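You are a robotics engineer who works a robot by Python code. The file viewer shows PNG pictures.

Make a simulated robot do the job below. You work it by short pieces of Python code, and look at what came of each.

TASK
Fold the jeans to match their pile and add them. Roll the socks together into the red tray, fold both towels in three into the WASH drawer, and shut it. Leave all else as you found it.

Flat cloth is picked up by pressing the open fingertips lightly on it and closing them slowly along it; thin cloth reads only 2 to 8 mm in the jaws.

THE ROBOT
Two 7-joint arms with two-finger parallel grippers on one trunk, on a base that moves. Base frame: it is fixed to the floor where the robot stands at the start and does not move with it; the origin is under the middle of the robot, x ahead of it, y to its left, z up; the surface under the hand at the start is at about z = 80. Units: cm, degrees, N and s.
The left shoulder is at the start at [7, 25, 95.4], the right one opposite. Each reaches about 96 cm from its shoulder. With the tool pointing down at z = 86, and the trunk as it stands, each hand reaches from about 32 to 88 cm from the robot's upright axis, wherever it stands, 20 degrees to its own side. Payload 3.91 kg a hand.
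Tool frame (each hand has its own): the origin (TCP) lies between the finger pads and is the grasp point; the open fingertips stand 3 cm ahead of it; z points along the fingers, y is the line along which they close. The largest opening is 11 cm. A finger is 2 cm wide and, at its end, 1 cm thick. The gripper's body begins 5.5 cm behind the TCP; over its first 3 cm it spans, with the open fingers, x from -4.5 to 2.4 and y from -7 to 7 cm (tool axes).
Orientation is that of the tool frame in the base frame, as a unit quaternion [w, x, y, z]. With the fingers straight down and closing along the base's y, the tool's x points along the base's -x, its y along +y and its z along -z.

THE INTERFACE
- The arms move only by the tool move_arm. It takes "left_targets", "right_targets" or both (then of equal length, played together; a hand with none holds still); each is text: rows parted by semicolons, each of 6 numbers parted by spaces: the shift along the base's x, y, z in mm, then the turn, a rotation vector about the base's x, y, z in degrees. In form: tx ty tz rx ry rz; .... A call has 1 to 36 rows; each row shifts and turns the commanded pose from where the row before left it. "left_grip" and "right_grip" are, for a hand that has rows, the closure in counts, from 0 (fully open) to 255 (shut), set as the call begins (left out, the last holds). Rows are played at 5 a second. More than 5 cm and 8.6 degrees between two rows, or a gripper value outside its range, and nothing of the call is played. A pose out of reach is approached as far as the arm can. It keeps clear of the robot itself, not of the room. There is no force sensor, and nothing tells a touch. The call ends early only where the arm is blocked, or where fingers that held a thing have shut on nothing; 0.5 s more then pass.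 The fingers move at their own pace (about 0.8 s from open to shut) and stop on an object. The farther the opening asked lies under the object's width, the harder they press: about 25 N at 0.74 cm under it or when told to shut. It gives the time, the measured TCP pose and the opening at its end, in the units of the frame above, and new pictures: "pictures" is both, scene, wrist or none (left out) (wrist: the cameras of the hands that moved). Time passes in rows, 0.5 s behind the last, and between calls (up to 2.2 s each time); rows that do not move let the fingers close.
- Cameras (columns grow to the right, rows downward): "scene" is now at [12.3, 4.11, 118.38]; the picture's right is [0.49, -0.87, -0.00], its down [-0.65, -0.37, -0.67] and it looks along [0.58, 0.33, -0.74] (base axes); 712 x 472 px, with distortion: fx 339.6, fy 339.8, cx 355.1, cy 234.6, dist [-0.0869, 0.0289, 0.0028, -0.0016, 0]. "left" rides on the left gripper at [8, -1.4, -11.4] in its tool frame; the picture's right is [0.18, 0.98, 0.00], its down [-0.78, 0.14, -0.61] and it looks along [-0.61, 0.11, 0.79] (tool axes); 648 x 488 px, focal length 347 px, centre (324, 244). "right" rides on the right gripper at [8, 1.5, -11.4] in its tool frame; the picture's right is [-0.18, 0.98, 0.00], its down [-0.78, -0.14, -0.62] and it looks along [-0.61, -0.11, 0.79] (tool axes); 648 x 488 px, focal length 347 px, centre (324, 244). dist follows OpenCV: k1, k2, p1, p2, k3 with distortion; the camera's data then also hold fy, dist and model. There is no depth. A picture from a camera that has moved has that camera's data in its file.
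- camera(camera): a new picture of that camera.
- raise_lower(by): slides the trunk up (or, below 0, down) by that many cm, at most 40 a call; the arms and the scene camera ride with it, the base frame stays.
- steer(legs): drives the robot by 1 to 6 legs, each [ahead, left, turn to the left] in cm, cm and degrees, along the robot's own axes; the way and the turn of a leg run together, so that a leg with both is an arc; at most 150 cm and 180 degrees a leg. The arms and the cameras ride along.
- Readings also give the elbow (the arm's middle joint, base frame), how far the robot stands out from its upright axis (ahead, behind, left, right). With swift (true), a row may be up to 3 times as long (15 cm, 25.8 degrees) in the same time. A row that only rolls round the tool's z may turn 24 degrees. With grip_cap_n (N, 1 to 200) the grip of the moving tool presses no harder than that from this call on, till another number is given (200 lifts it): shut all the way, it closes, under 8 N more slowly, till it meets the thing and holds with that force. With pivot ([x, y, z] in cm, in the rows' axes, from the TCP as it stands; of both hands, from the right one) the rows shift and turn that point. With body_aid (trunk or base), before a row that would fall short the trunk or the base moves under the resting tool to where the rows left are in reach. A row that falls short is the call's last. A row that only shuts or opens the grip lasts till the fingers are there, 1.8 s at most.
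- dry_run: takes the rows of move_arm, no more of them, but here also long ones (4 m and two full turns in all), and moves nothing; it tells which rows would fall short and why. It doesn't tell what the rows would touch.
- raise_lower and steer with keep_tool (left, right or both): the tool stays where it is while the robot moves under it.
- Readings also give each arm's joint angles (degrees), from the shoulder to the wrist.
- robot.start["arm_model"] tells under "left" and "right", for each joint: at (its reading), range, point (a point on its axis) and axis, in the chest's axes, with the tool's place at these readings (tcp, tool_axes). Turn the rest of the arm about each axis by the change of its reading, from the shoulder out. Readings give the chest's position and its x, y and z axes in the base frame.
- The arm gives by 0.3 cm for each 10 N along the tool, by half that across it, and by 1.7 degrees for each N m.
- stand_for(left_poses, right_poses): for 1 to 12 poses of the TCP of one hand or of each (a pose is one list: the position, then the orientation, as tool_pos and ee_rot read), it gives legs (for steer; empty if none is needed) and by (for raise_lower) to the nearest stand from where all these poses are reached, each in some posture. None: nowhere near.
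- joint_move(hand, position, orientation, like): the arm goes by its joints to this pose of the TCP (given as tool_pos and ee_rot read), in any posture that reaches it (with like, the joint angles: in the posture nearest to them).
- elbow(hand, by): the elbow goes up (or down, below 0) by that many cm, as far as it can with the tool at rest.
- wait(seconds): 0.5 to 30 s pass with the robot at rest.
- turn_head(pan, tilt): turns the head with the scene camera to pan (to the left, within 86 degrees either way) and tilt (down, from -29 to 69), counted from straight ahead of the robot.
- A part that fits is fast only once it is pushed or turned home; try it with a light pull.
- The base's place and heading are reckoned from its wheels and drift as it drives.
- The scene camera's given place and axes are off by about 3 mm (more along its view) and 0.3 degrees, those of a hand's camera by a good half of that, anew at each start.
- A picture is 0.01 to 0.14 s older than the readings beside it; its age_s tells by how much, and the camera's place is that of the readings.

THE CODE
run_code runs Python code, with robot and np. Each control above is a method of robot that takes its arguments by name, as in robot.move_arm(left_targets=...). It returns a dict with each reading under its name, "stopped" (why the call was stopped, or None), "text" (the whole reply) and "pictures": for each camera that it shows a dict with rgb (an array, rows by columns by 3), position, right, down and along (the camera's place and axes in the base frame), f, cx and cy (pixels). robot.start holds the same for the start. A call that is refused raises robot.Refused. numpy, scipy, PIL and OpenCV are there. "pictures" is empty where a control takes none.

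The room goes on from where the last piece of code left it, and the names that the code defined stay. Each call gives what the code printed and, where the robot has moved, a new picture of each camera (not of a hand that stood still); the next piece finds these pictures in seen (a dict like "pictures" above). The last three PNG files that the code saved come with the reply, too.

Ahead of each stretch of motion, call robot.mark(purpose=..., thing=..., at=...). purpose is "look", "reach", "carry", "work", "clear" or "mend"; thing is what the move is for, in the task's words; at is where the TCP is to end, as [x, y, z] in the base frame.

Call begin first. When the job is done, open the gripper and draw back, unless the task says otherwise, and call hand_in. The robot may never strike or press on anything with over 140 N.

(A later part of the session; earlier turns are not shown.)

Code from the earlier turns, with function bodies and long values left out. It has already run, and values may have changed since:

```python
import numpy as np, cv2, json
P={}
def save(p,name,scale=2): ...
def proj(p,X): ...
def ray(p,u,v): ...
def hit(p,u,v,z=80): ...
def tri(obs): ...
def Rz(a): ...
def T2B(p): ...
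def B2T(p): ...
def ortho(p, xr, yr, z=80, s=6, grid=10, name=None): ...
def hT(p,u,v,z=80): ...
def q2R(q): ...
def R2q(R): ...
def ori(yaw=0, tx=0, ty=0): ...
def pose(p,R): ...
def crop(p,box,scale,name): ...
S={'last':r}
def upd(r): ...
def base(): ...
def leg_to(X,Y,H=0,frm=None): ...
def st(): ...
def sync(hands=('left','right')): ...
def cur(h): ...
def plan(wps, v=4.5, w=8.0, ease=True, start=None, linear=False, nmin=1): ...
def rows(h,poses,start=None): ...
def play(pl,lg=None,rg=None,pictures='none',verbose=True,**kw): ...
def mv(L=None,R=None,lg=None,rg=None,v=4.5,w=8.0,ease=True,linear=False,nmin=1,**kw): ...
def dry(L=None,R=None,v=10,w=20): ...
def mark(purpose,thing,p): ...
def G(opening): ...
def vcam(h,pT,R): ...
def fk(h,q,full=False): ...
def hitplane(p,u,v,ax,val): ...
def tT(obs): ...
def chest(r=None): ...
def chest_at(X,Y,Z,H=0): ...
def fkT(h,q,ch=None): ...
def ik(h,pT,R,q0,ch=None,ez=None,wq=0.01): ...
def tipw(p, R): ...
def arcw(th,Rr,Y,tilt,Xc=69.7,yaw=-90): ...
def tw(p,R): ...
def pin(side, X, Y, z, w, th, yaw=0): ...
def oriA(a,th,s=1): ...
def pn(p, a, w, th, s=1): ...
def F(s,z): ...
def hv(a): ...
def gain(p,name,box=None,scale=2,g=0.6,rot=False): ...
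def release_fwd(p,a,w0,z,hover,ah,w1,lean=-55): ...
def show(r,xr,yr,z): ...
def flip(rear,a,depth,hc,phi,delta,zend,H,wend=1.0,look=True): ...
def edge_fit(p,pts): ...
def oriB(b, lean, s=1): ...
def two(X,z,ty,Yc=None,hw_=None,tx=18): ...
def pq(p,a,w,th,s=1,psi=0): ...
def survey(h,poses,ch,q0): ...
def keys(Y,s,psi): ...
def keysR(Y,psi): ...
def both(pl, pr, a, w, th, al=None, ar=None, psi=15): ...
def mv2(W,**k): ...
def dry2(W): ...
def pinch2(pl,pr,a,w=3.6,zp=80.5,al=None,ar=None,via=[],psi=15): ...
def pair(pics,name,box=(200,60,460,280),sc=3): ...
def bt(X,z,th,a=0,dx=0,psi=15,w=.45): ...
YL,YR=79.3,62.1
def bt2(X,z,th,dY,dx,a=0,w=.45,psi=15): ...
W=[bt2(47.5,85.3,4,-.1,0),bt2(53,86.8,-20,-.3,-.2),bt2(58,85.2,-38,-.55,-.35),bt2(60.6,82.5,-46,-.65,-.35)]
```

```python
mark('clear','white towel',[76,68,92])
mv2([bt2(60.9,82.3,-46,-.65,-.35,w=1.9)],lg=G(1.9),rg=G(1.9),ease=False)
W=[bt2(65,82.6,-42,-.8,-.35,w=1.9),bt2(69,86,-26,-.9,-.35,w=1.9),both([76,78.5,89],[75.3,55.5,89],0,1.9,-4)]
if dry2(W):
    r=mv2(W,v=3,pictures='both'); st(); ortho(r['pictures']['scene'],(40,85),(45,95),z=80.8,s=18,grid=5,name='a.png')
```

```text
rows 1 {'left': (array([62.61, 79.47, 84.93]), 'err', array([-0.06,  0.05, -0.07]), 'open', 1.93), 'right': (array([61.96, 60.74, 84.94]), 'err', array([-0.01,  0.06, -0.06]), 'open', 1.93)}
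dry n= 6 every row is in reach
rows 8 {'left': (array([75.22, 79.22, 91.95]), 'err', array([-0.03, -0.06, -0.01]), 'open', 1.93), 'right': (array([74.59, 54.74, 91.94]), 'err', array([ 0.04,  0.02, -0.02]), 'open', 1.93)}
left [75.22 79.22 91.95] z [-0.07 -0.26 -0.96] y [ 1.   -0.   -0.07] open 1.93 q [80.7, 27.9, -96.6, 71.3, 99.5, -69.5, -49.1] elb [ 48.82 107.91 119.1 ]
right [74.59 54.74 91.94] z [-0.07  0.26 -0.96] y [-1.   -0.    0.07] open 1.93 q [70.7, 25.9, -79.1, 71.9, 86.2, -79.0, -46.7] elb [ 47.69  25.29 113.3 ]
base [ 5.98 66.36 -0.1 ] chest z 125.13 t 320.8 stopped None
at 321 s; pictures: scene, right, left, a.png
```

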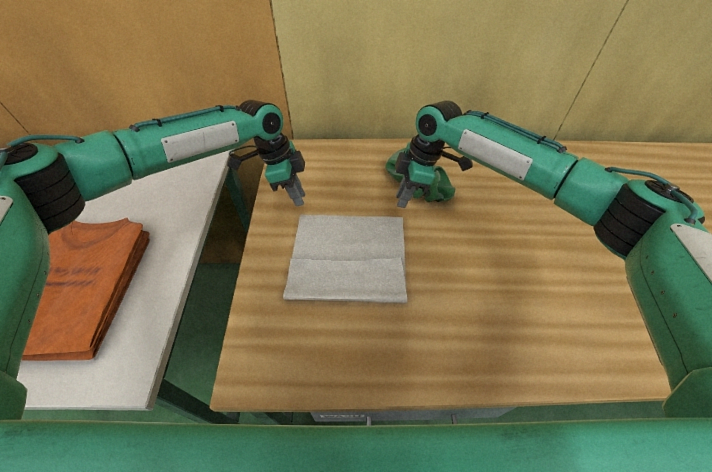

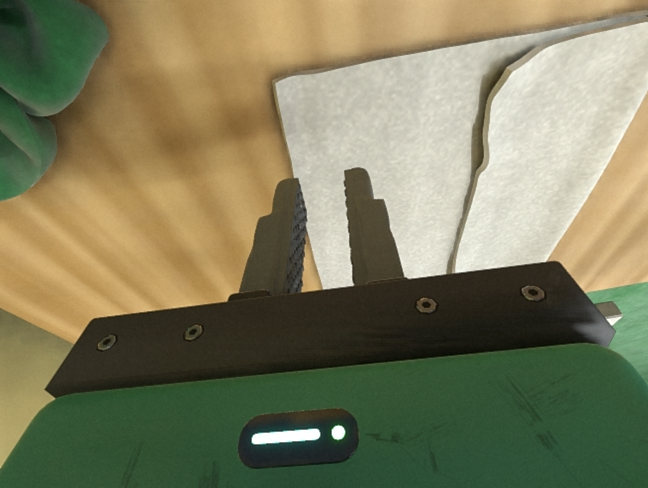

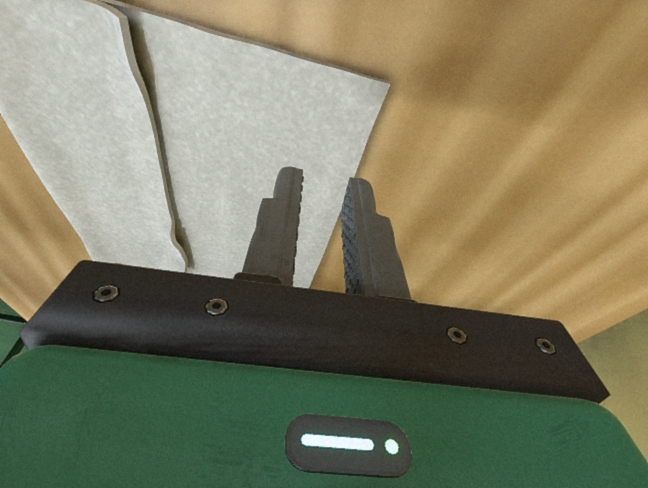

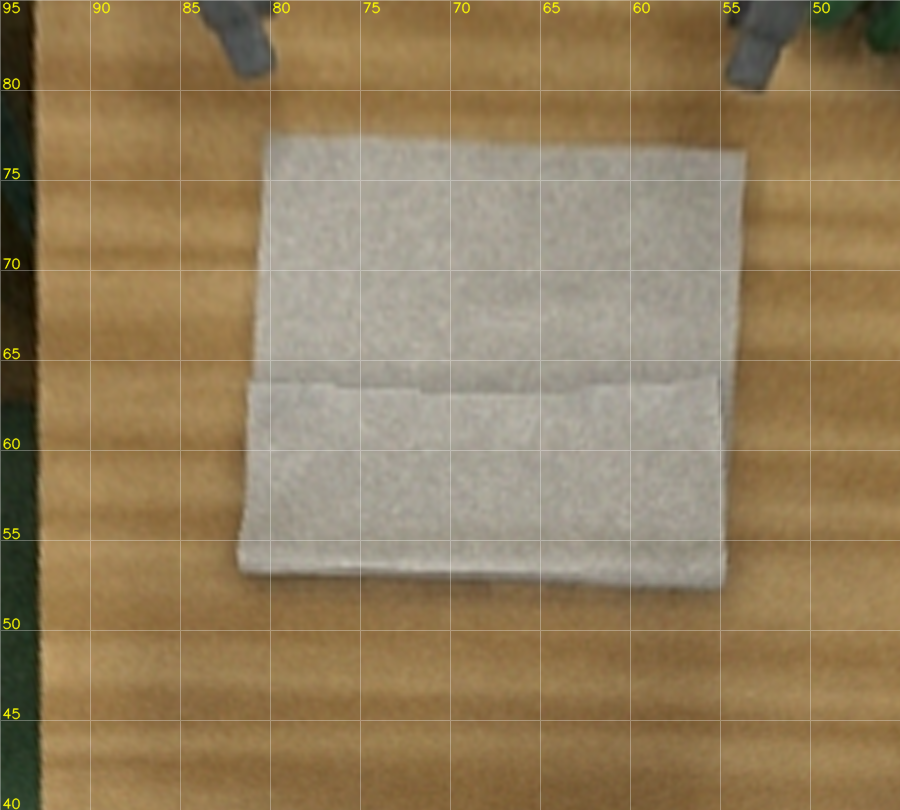

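```python
cl=hT(seen['left'],391,83,80.4);cr=hT(seen['right'],273,80,80.4);print(cl,cr)
def pinch2(pl,pr,a,w=3.6,zp=80.65,al=None,ar=None,via=[],psi=15):
    f=lambda z,w,th: both([*pl,z],[*pr,z],a,w,th,al,ar,psi)
    mv2(via+[f(zp+2,w,4)],lg=G(w),rg=G(w))
    r=mv2([f(zp,w,4)],v=1.1,pictures='wrist'); S['down']=r['pictures']
    try: mv2([f(zp,w/2+.2,7)],lg=G(w/2+.2),rg=G(w/2+.2),ease=False)
    except RuntimeError:
        if 'held thing' not in S['last']['stopped']: raise
    return mv2([f(zp+.05,.45,12)],lg=255,rg=255,ease=False,nmin=2,pictures='both')
PL=np.array([cl[0]-3.0-.08,cl[1]-2.2]);PR=np.array([cr[0]-3.0+.08,cr[1]+2.4]);print(PL,PR)
mark('reach','white towel, far edge',[76,67,83.5])
r=pinch2(PL,PR,180); st()
pair(S['down'],'a.png');pair(r['pictures'],'b.png')
```

```text
[77.9  79.94 80.4 ] [76.23 54.08 80.4 ]
[74.82 77.74] [73.31 56.48]
rows 2 {'left': (array([76.72, 78.52, 85.34]), 'err', array([-0.09,  0.  , -0.08]), 'open', 3.53), 'right': (array([75.27, 55.72, 85.38]), 'err', array([-0.04,  0.02, -0.04]), 'open', 3.53)}
rows 2 {'left': (array([76.74, 78.56, 83.5 ]), 'err', array([-0.07,  0.04,  0.08]), 'open', 3.52), 'right': (array([75.23, 55.71, 83.5 ]), 'err', array([-0.08,  0.01,  0.08]), 'open', 3.54)}
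rows 1 {'left': (array([76.13, 78.51, 83.52]), 'err', array([-0.03, -0.01,  0.12]), 'open', 1.75), 'right': (array([74.65, 55.78, 83.51]), 'err', array([-0.01,  0.08,  0.11]), 'open', 2.06)}
rows 2 {'left': (array([75.54, 78.51, 83.5 ]), 'err', array([-0.1 , -0.01,  0.01]), 'open', 0.43), 'right': (array([74.07, 55.77, 83.54]), 'err', array([-0.07,  0.07,  0.05]), 'open', 0.48)}
left [75.54 78.51 83.5 ] z [-0.2  -0.26 -0.94] y [ 0.98 -0.   -0.21] open 0.43 q [73.3, 20.0, -96.3, 54.7, 103.8, -72.3, -58.1] elb [ 49.68 102.86 113.9 ]
right [74.07 55.77 83.54] z [-0.2   0.26 -0.95] y [-0.98 -0.    0.2 ] open 0.48 q [65.7, 19.4, -80.6, 58.3, 89.2, -78.7, -53.6] elb [ 47.96  29.6  109.61]
base [ 5.98 66.36 -0.1 ] chest z 125.09 t 324.8 stopped None
at 325 s; pictures: scene, right, left, a.png, b.png
```

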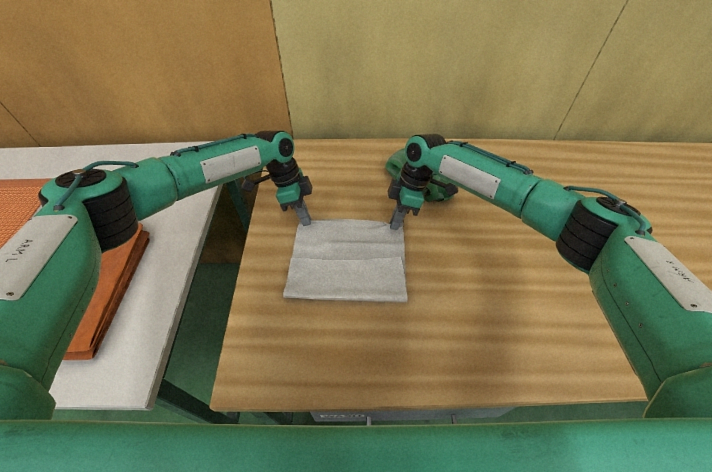

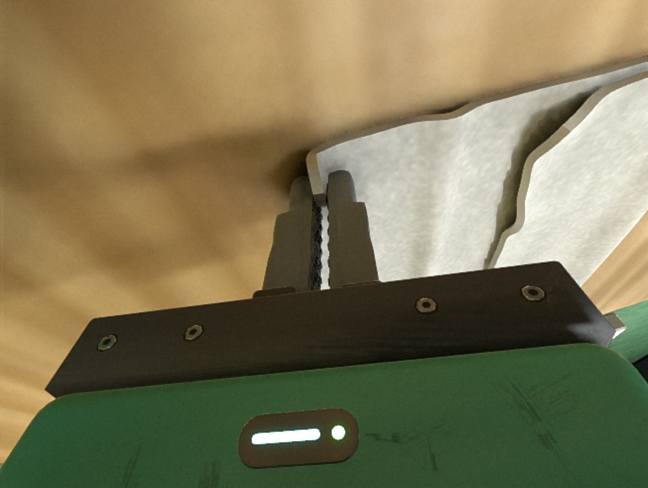

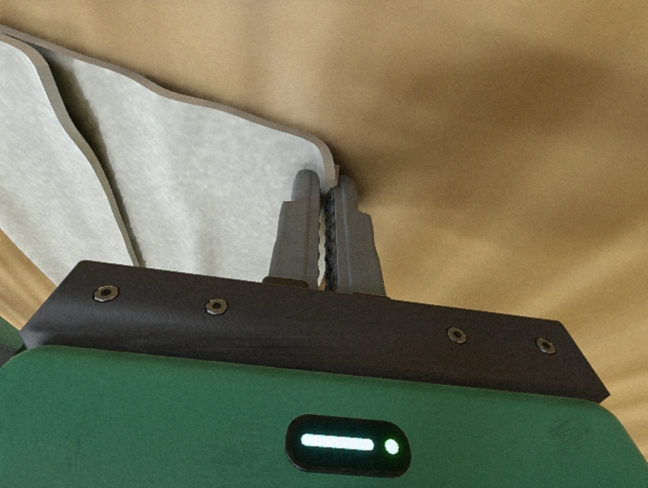

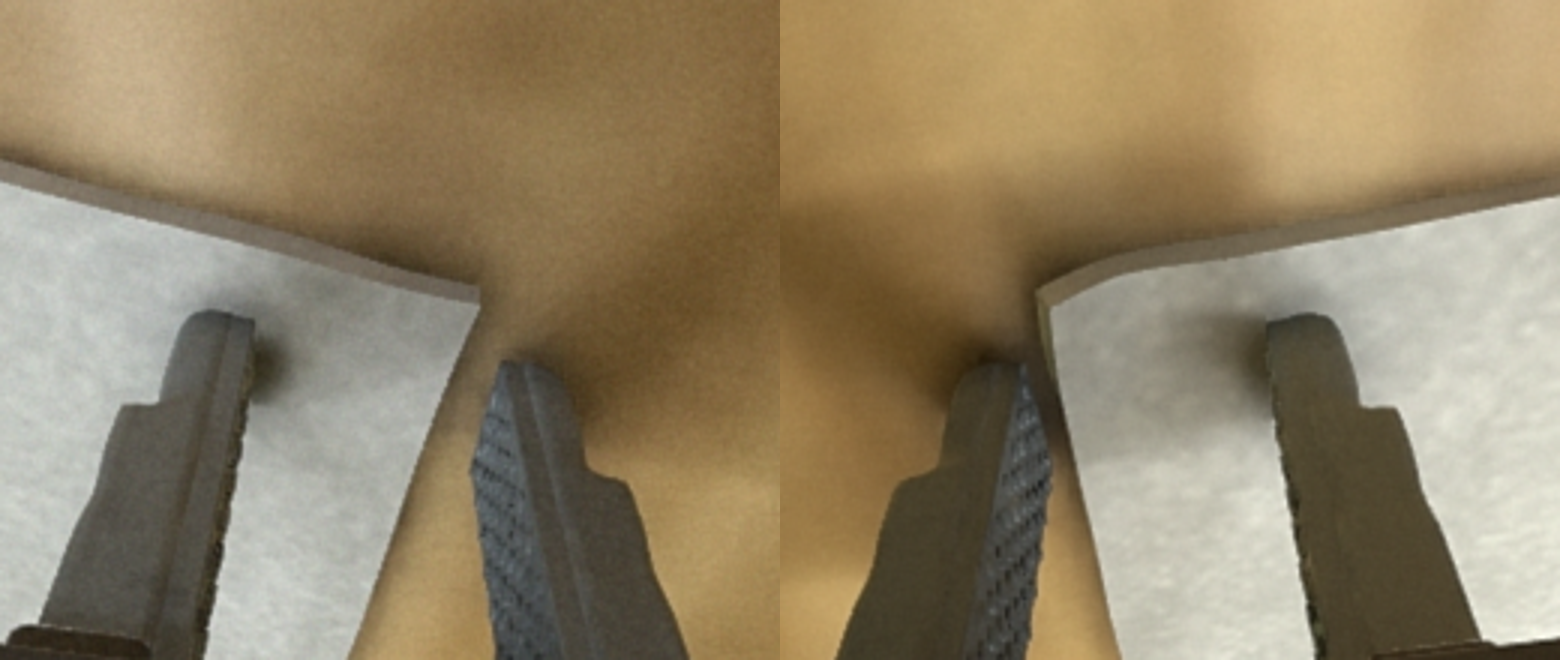

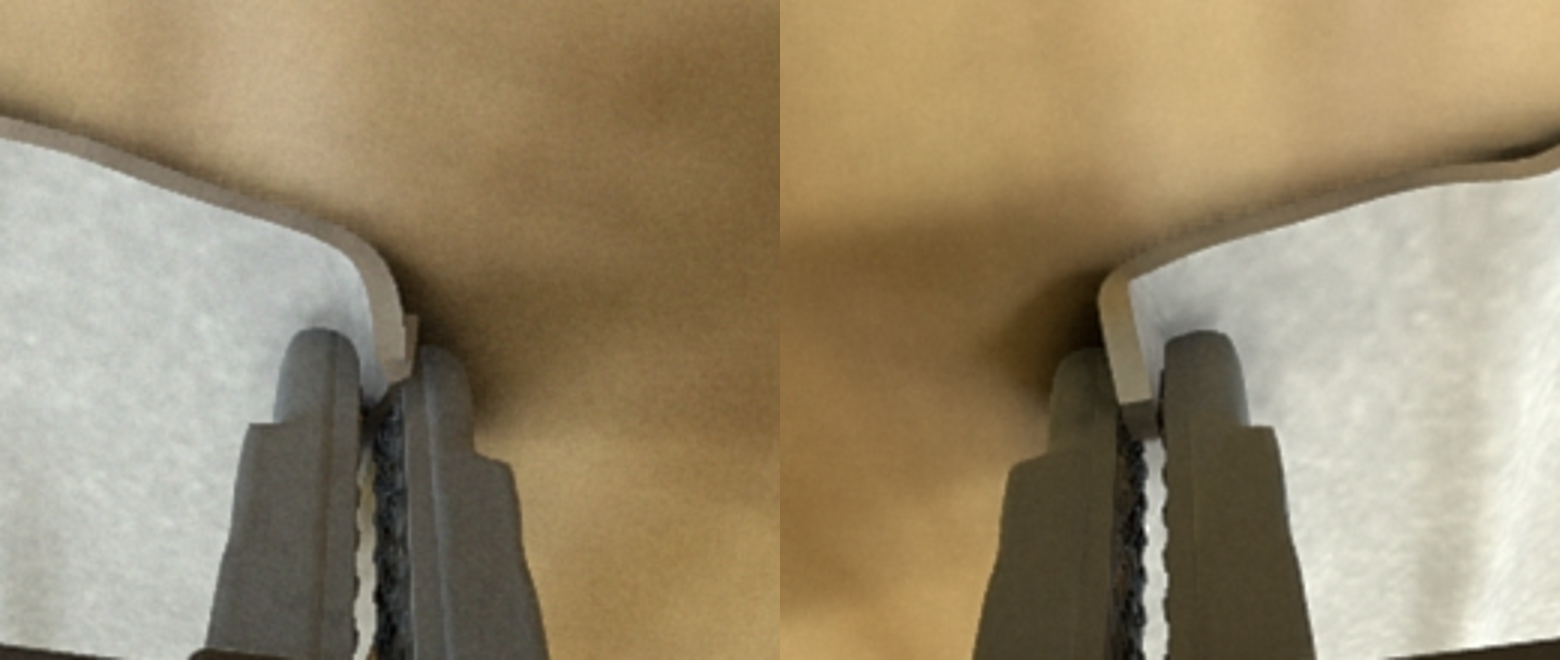

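```python
mark('work','fold the white towel in three',[54,67,85])
YL,YR=PL[1]+.1,PR[1]-.1
W=[bt2(71.5,85,0,.1,-.7,180),bt2(65.3,87.2,-22,.35,-.6,180),bt2(59.5,85.8,-40,.6,-.55,180),bt2(56.5,82.9,-47,.7,-.5,180)]
if dry2(W+[bt2(52,83,-42,.8,-.5,180),bt2(50,88,-22,.8,-.5,180)]):
    r=mv2(W,v=2.2,pictures='both'); st(); ortho(r['pictures']['scene'],(40,85),(45,95),z=81,s=18,grid=5,name='a.png')
```

```text
dry n= 11 every row is in reach
rows 13 {'left': (array([54.96, 79.31, 85.  ]), 'err', array([-0.08, -0.01, -0.04]), 'open', 0.4), 'right': (array([53.98, 56.4 , 85.04]), 'err', array([-0.05,  0.1 , -0.  ]), 'open', 0.4)}
left [54.96 79.31 85.  ] z [ 0.71 -0.26 -0.66] y [0.68 0.   0.73] open 0.4 q [59.3, 47.0, -105.9, 123.4, -2.8, -60.5, 12.2] elb [ 37.48 118.94 110.1 ]
right [53.98 56.4  85.04] z [ 0.71  0.26 -0.66] y [-0.68  0.01 -0.73] open 0.4 q [46.4, 42.8, -91.8, 123.2, -2.6, -65.2, 2.1] elb [ 35.03  15.31 104.  ]
base [ 5.98 66.36 -0.1 ] chest z 125.23 t 327.9 stopped None
at 328 s; pictures: scene, right, left, a.png
```

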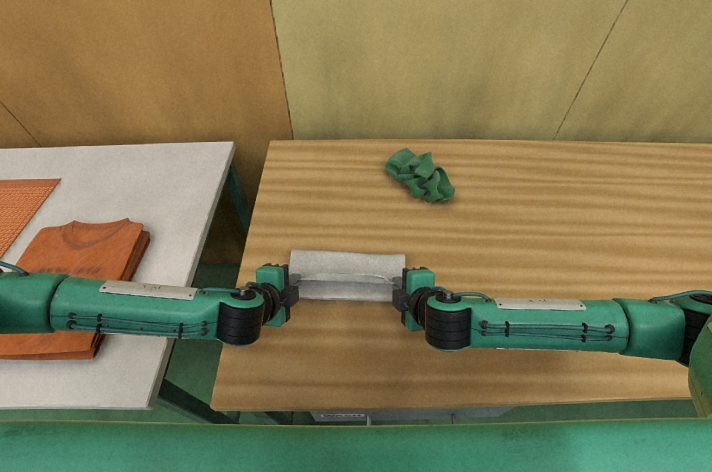

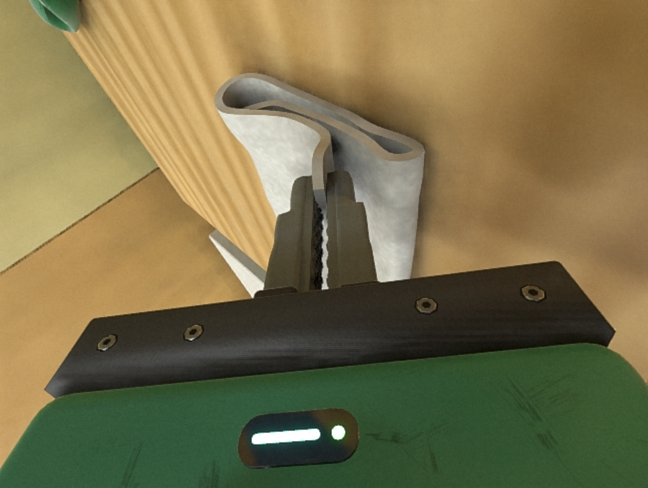

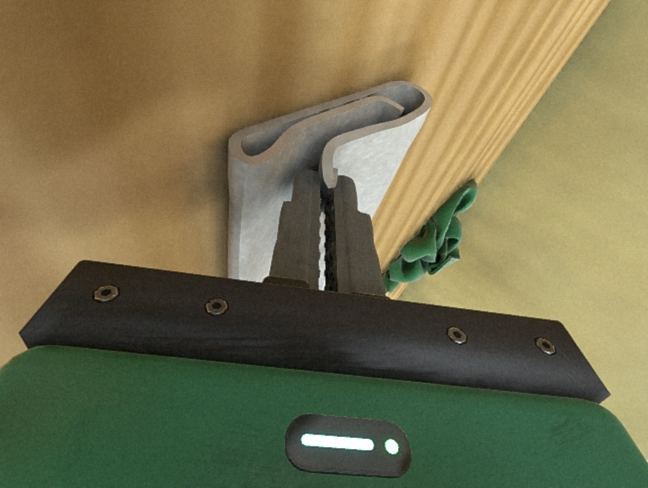

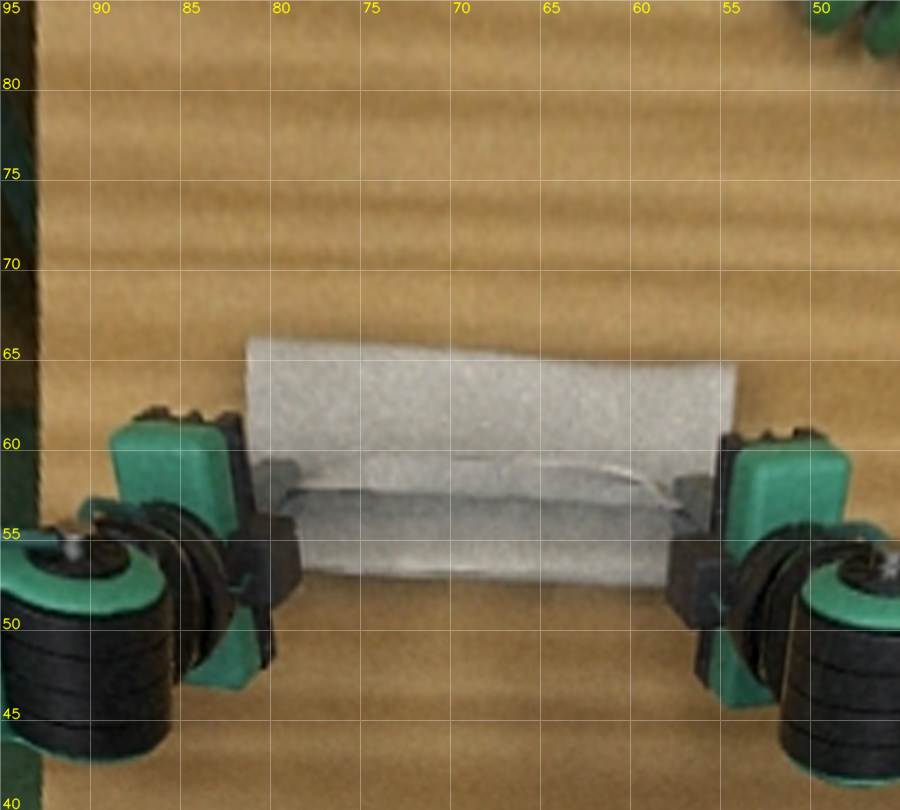

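```python
mark('clear','white towel',[52,67,96])
mv2([bt2(56,83,-47,.7,-.5,180,w=1.9)],lg=G(1.9),rg=G(1.9),ease=False)
W=[bt2(52,83.7,-43,.8,-.5,180,w=1.9),bt2(50,88,-28,.8,-.5,180,w=1.9),both([55,81,96],[55,52,96],180,1.9,-8)]
if dry2(W):
    r=mv2(W,v=3,pictures='both'); st(); ortho(r['pictures']['scene'],(40,110),(25,95),z=81,s=14,grid=5,name='a.png')
```

```text
rows 1 {'left': (array([54.97, 79.33, 85.69]), 'err', array([-0.06,  0.01,  0.02]), 'open', 1.9), 'right': (array([53.97, 56.36, 85.68]), 'err', array([-0.06,  0.06,  0.01]), 'open', 1.9)}
dry n= 6 every row is in reach
rows 9 {'left': (array([55.47, 81.78, 99.06]), 'err', array([-0.06,  0.01,  0.06]), 'open', 1.9), 'right': (array([55.48, 51.26, 98.98]), 'err', array([-0.05,  0.03, -0.02]), 'open', 1.9)}
left [55.47 81.78 99.06] z [ 0.13 -0.26 -0.96] y [ 0.99 -0.    0.14] open 1.9 q [85.7, 51.3, -98.0, 122.7, 78.5, -65.1, -18.1] elb [ 39.51 121.05 122.9 ]
right [55.48 51.26 98.98] z [ 0.13  0.26 -0.95] y [-0.99 -0.   -0.14] open 1.9 q [67.5, 49.2, -76.5, 122.4, 73.1, -77.2, -20.4] elb [ 38.49  12.08 115.01]
base [ 5.98 66.36 -0.1 ] chest z 125.1 t 330.9 stopped None
at 331 s; pictures: scene, right, left, a.png
```

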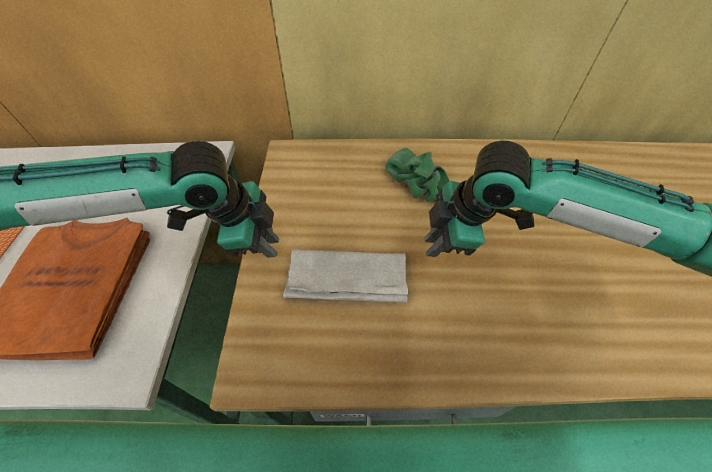

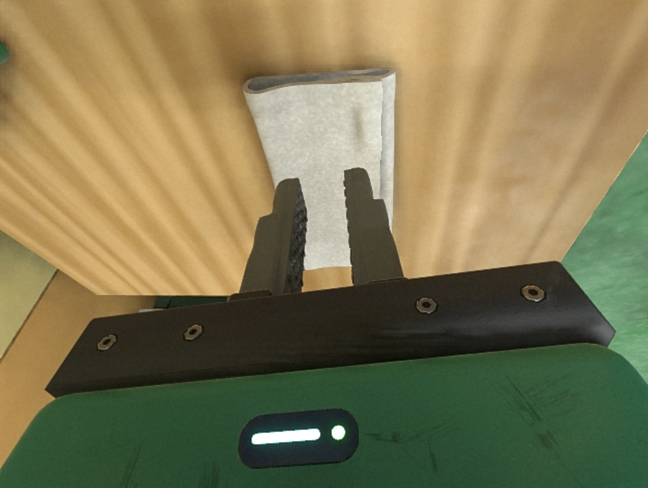

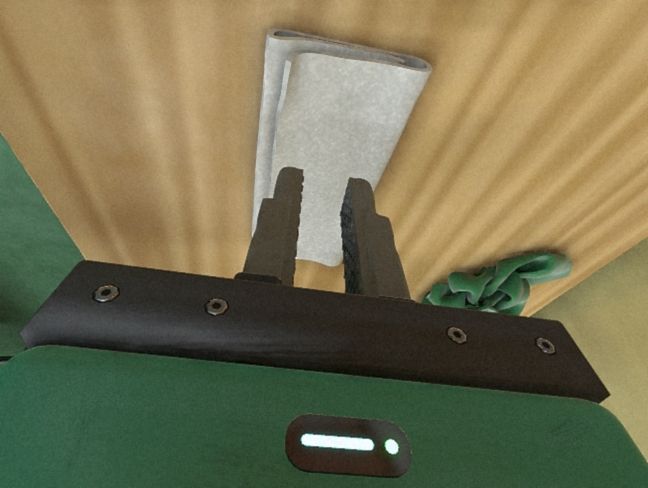

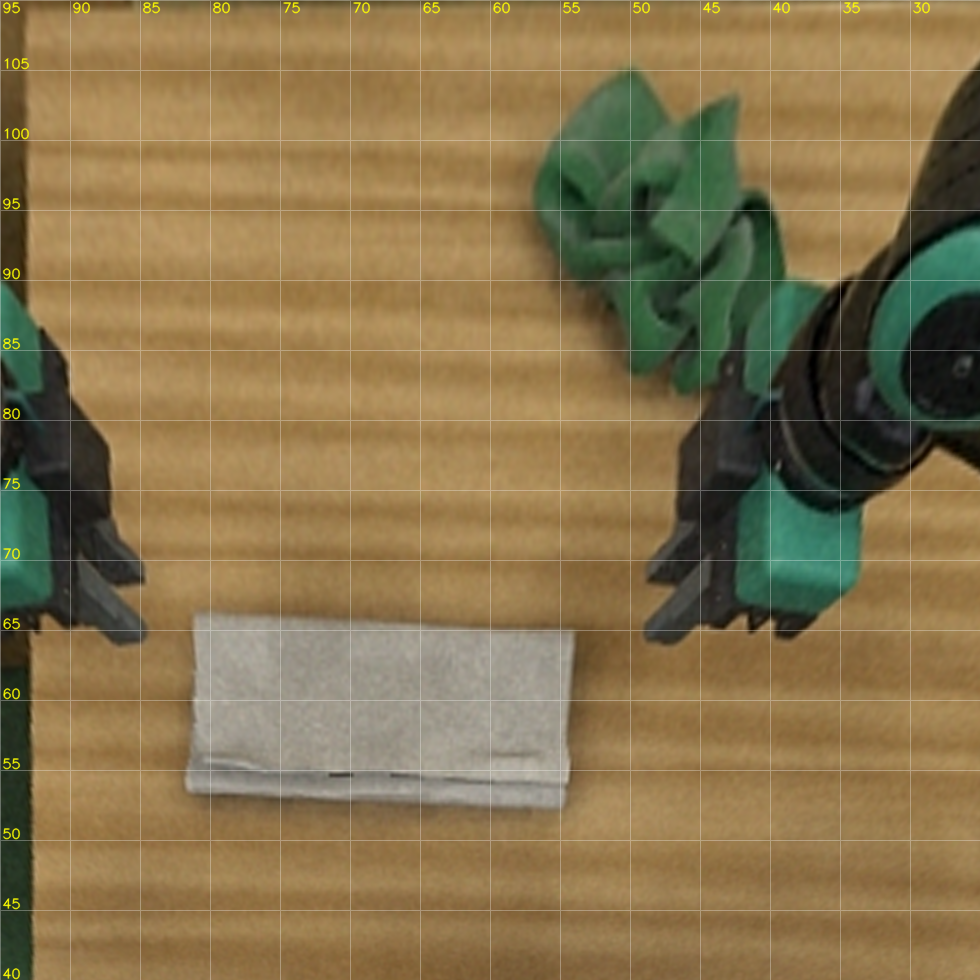

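```python
mark('reach','green towel, top corner',[86,53,97])
r=upd(robot.steer(legs=[leg_to(10,31,0)])); r=upd(robot.raise_lower(by=-4)); sync(); st()
RG=ori(-80,-20,-8)
r=mv(L=[([70,52,100],ori(-85,-18,-8)),([85.5,55,97],RG)],R=[(None,None),([62,12,99],None)],lg=G(5.6),rg=G(5),pictures='both'); st()
P['l16']=r['pictures']['left'];P['s16']=r['pictures']['scene']
gain(P['l16'],'a.png',(100,0,560,300),3,.7); ortho(P['l16'],(75,110),(32,66),z=86,s=26,grid=5,name='b.png');
```

```text
left [59.23 48.42 95.04] z [ 0.14 -0.26 -0.96] y [0.99 0.   0.14] open 1.9 q [86.0, 51.4, -98.2, 122.8, 78.4, -65.0, -18.0] elb [ 43.    87.51 118.91]
right [59.5  17.89 95.05] z [ 0.14  0.27 -0.95] y [-0.99 -0.01 -0.14] open 1.9 q [67.5, 49.2, -76.6, 122.4, 73.0, -77.3, -20.3] elb [ 42.8  -21.44 111.  ]
base [ 9.93 32.11  0.4 ] chest z 121.07 t 334.7 stopped None
rows 8 {'left': (array([85.57, 55.01, 96.9 ]), 'err', array([ 0.07,  0.01, -0.1 ]), 'open', 5.6), 'right': (array([62.09, 11.93, 98.96]), 'err', array([ 0.09, -0.07, -0.04]), 'open', 5.0)}
left [85.57 55.01 96.9 ] z [ 0.14 -0.34 -0.93] y [0.98 0.19 0.08] open 5.6 q [84.3, 35.7, -89.3, 67.8, 100.1, -68.5, -51.2] elb [ 50.06  79.35 117.79]
right [62.09 11.93 98.96] z [ 0.13  0.26 -0.95] y [-0.99 -0.01 -0.14] open 5.0 q [70.5, 56.1, -72.6, 119.7, 81.3, -78.8, -29.9] elb [ 39.93 -24.6  113.71]
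base [ 9.93 32.11  0.4 ] chest z 121.03 t 336.8 stopped None
at 337 s; pictures: scene, right, left, a.png, b.png
```

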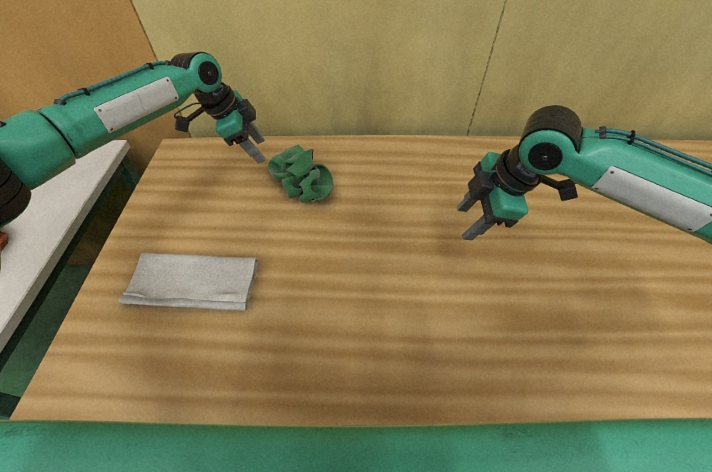

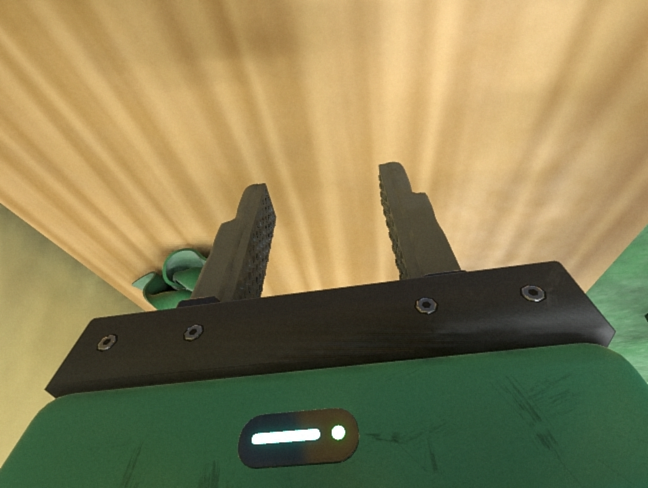

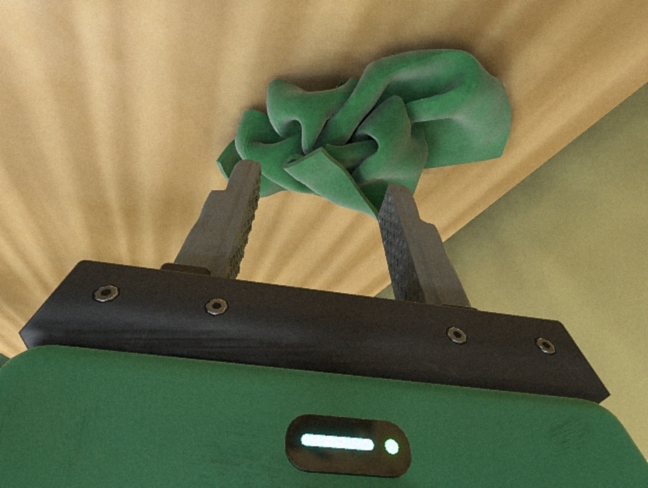

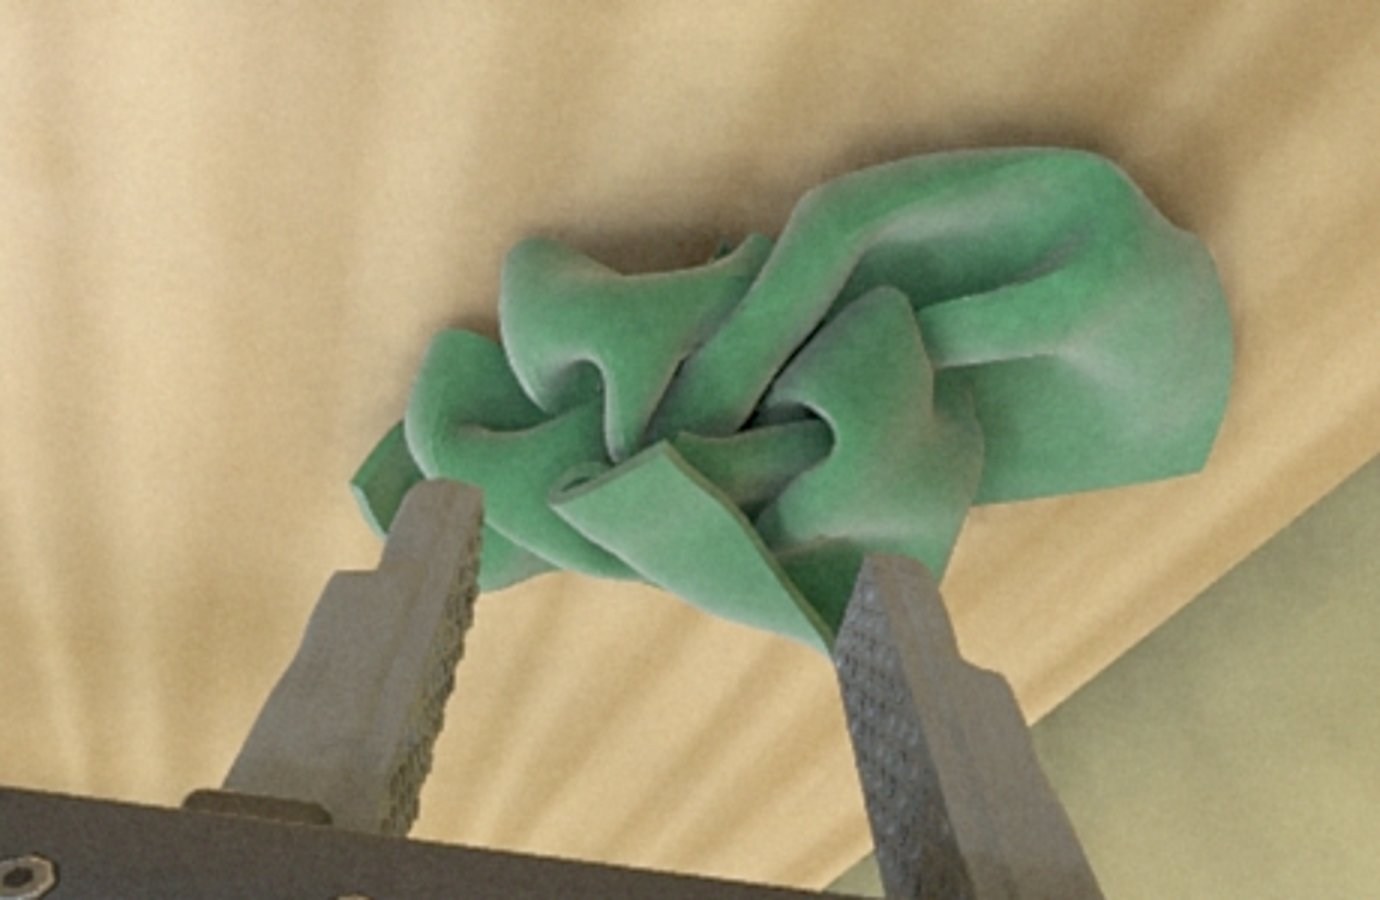

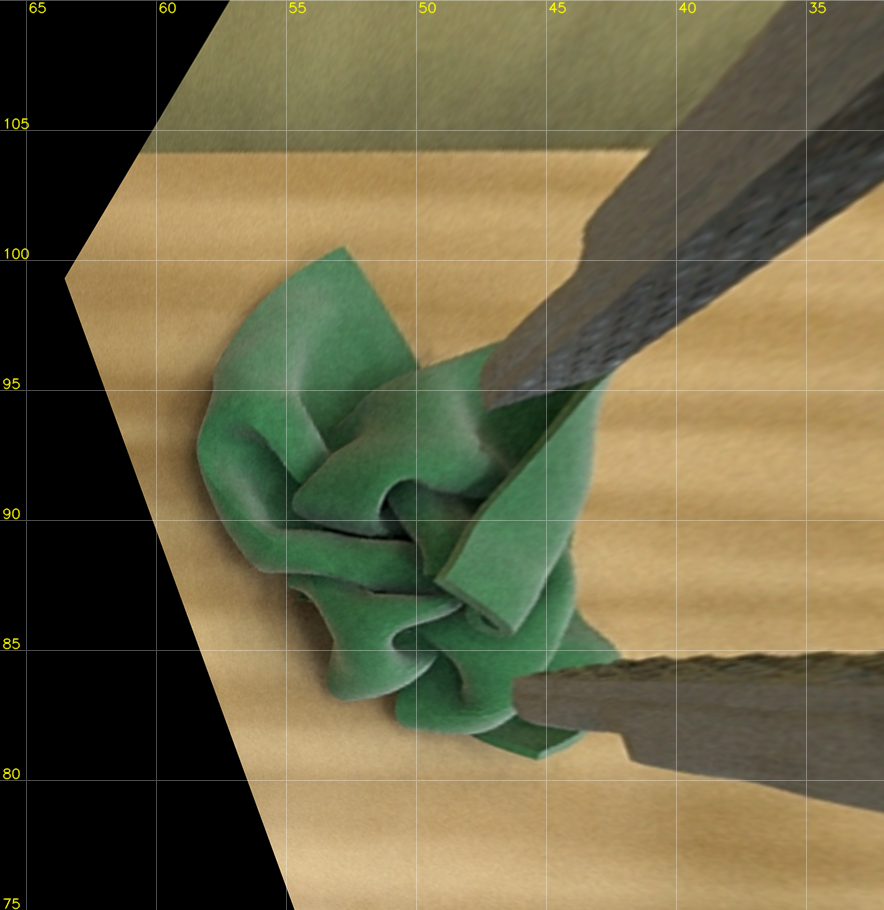

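```python
crop(P['s16'],(255,135,345,210),12,'a.png')
print(tT([(P['l16'],322,147),(P['r13'],383,109)]),tT([(P['l16'],284,166),(P['r13'],340,89)]),tT([(P['l16'],501,157),(P['r13'],382,225)]))
for z in (85.5,86.5,87.5):
    X=hit(P['l16'],322,147,z); print(B2T(X),proj(P['s16'],X),(proj(P['s16'],X)-[255,135])*12)
```

```text
(array([87.25, 50.49, 87.33]), [array([-0.6, -0.4]), array([-0. ,  0.6])]) (array([85.39, 47.44, 86.86]), [array([-1.2, -0.8]), array([-0. ,  1.4])]) (array([104.47,  50.15,  82.18]), [array([-0.7, -0.6]), array([0.1, 0.6])])
[87.91 48.82 85.5 ] [291.23 171.99] [434.77 443.92]
[87.58 49.72 86.5 ] [286.92 169.92] [383.   418.98]
[87.24 50.62 87.5 ] [282.51 167.79] [330.1  393.51]
at 337 s; pictures: a.png
```

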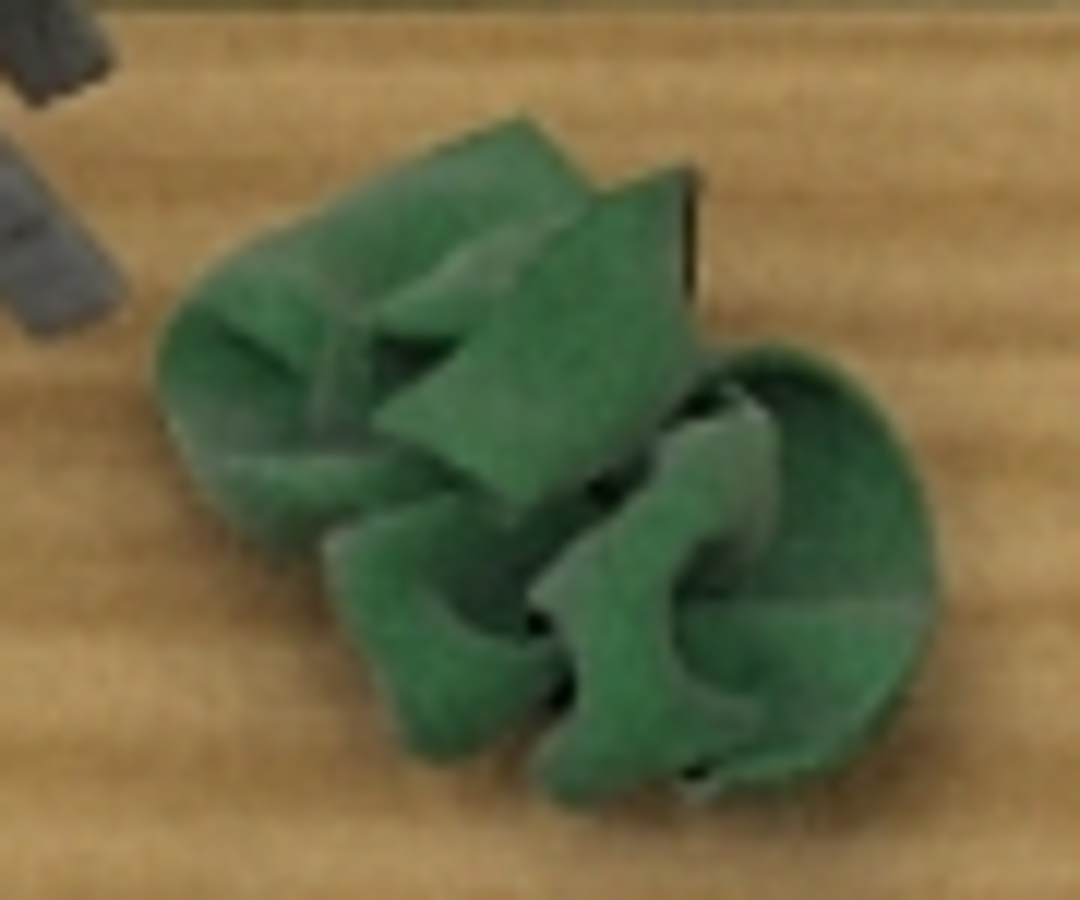

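```python
mark('reach','green towel, top corner',[87.6,48.5,88])
RG=ori(-77,-18,-4)
r=mv(L=[tw([87.8,48.8,90],RG),tw([87.9,47.5,85.1],RG)],lg=G(6.6),v=2.2,pictures='wrist')
gain(r['pictures']['left'],'a.png',(150,50,510,300),3,.7)
mark('work','pinch the green towel',[87.6,48.5,88])
r=mv(L=[(None,None)],lg=255,nmin=3,ease=False,pictures='wrist')
gain(r['pictures']['left'],'b.png',(150,50,510,300),3,.7)
```

```text
rows 7 {'left': (array([87.77, 48.33, 87.88]), 'err', array([ 0.08, -0.09, -0.07]), 'open', 6.6)}
rows 3 {'left': (array([87.8 , 48.38, 87.86]), 'err', array([ 0.11, -0.04, -0.09]), 'open', 0.71)}
at 344 s; pictures: scene, left, a.png, b.png
```

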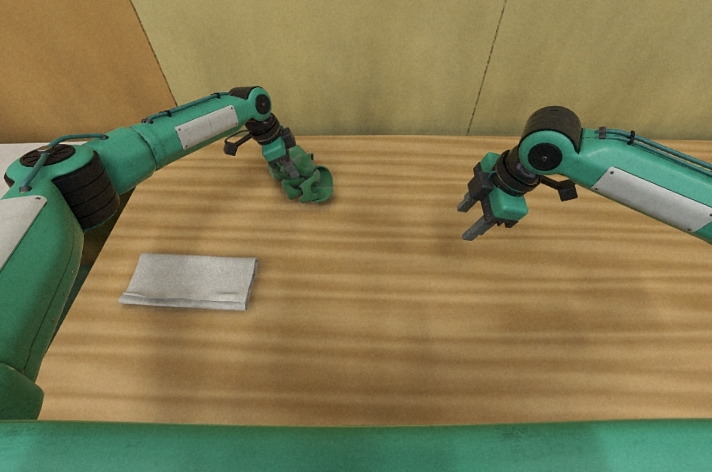

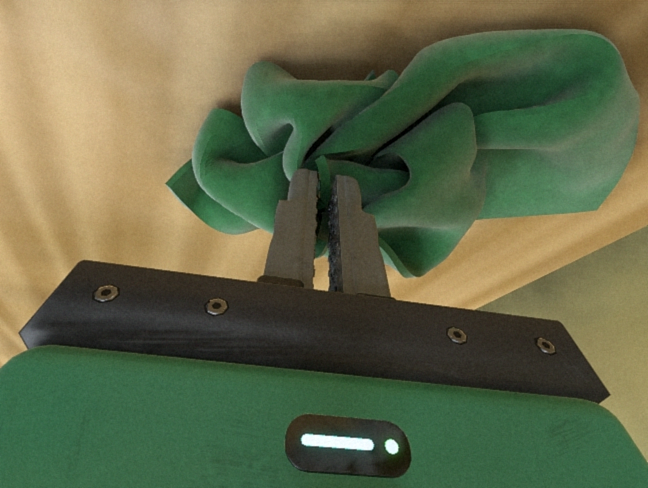

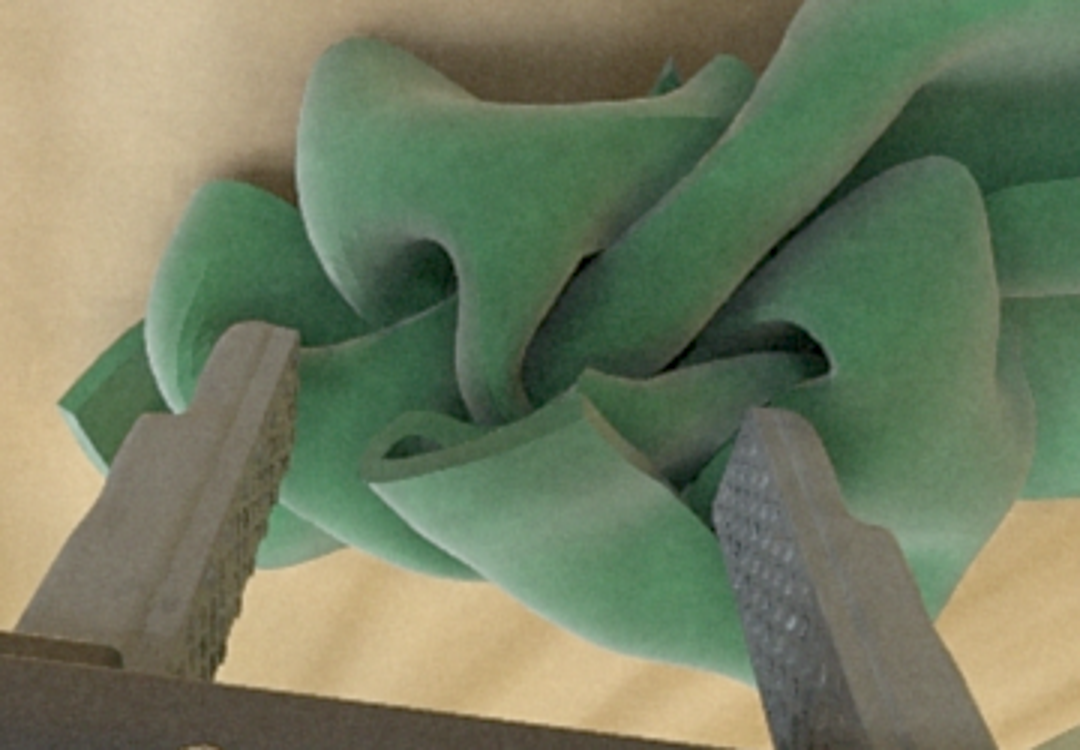

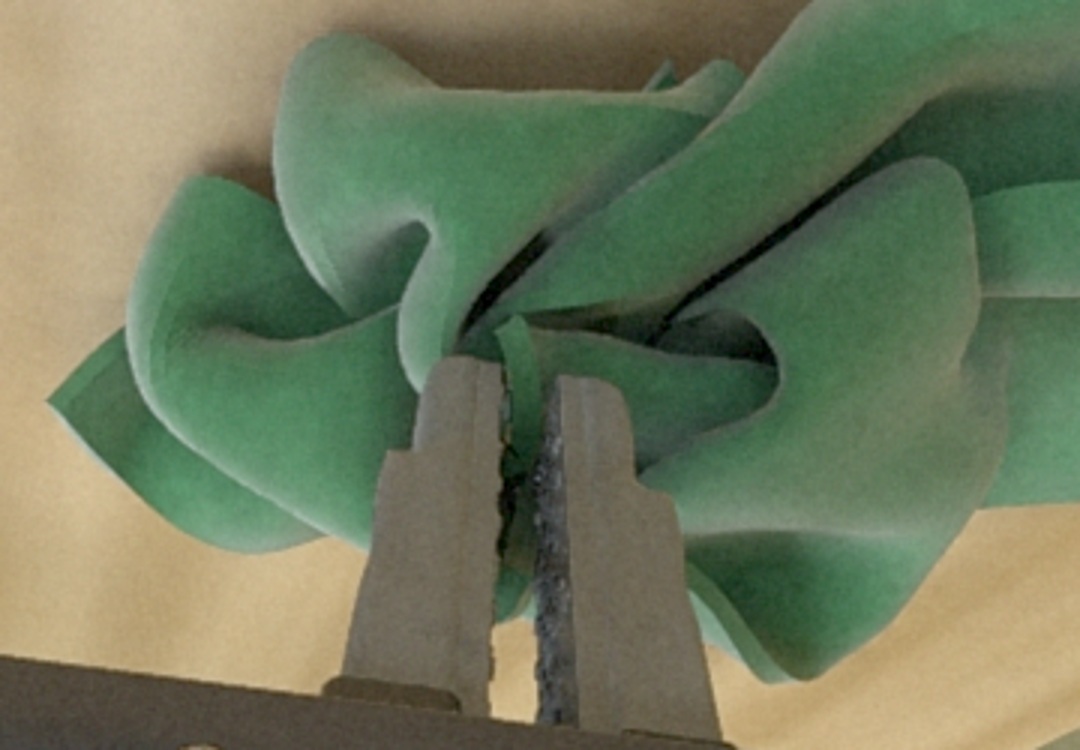

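```python
mark('work','spread the green towel',[68,40,112])
r=mv(L=[tw([87,47,93],RG),tw([79,44,104],ori(-82,-18,-8)),tw([70,41,110],ori(-88,-18,-10))],v=3.5,pictures='both'); st()
P['s17']=r['pictures']['scene'];P['l17']=r['pictures']['left']
gain(P['s17'],'a.png',(200,80,420,280),5,.7); gain(P['l17'],'b.png',None,2,.7)
```

```text
rows 11 {'left': (array([ 69.56,  41.88, 112.72]), 'err', array([ 0.07, -0.04, -0.09]), 'open', 0.69)}
left [ 69.56  41.88 112.72] z [ 0.17 -0.3  -0.94] y [0.98 0.07 0.16] open 0.69 q [100.2, 37.8, -88.6, 103.4, 97.5, -75.0, -21.7] elb [ 48.94  80.49 126.88]
right [62.04 11.89 98.96] z [ 0.13  0.26 -0.95] y [-0.99 -0.01 -0.14] open 5.0 q [70.5, 56.0, -72.6, 119.7, 81.3, -78.9, -29.9] elb [ 39.93 -24.62 113.59]
base [ 9.93 32.11  0.4 ] chest z 121.0 t 346.9 stopped None
at 347 s; pictures: scene, left, a.png, b.png
```

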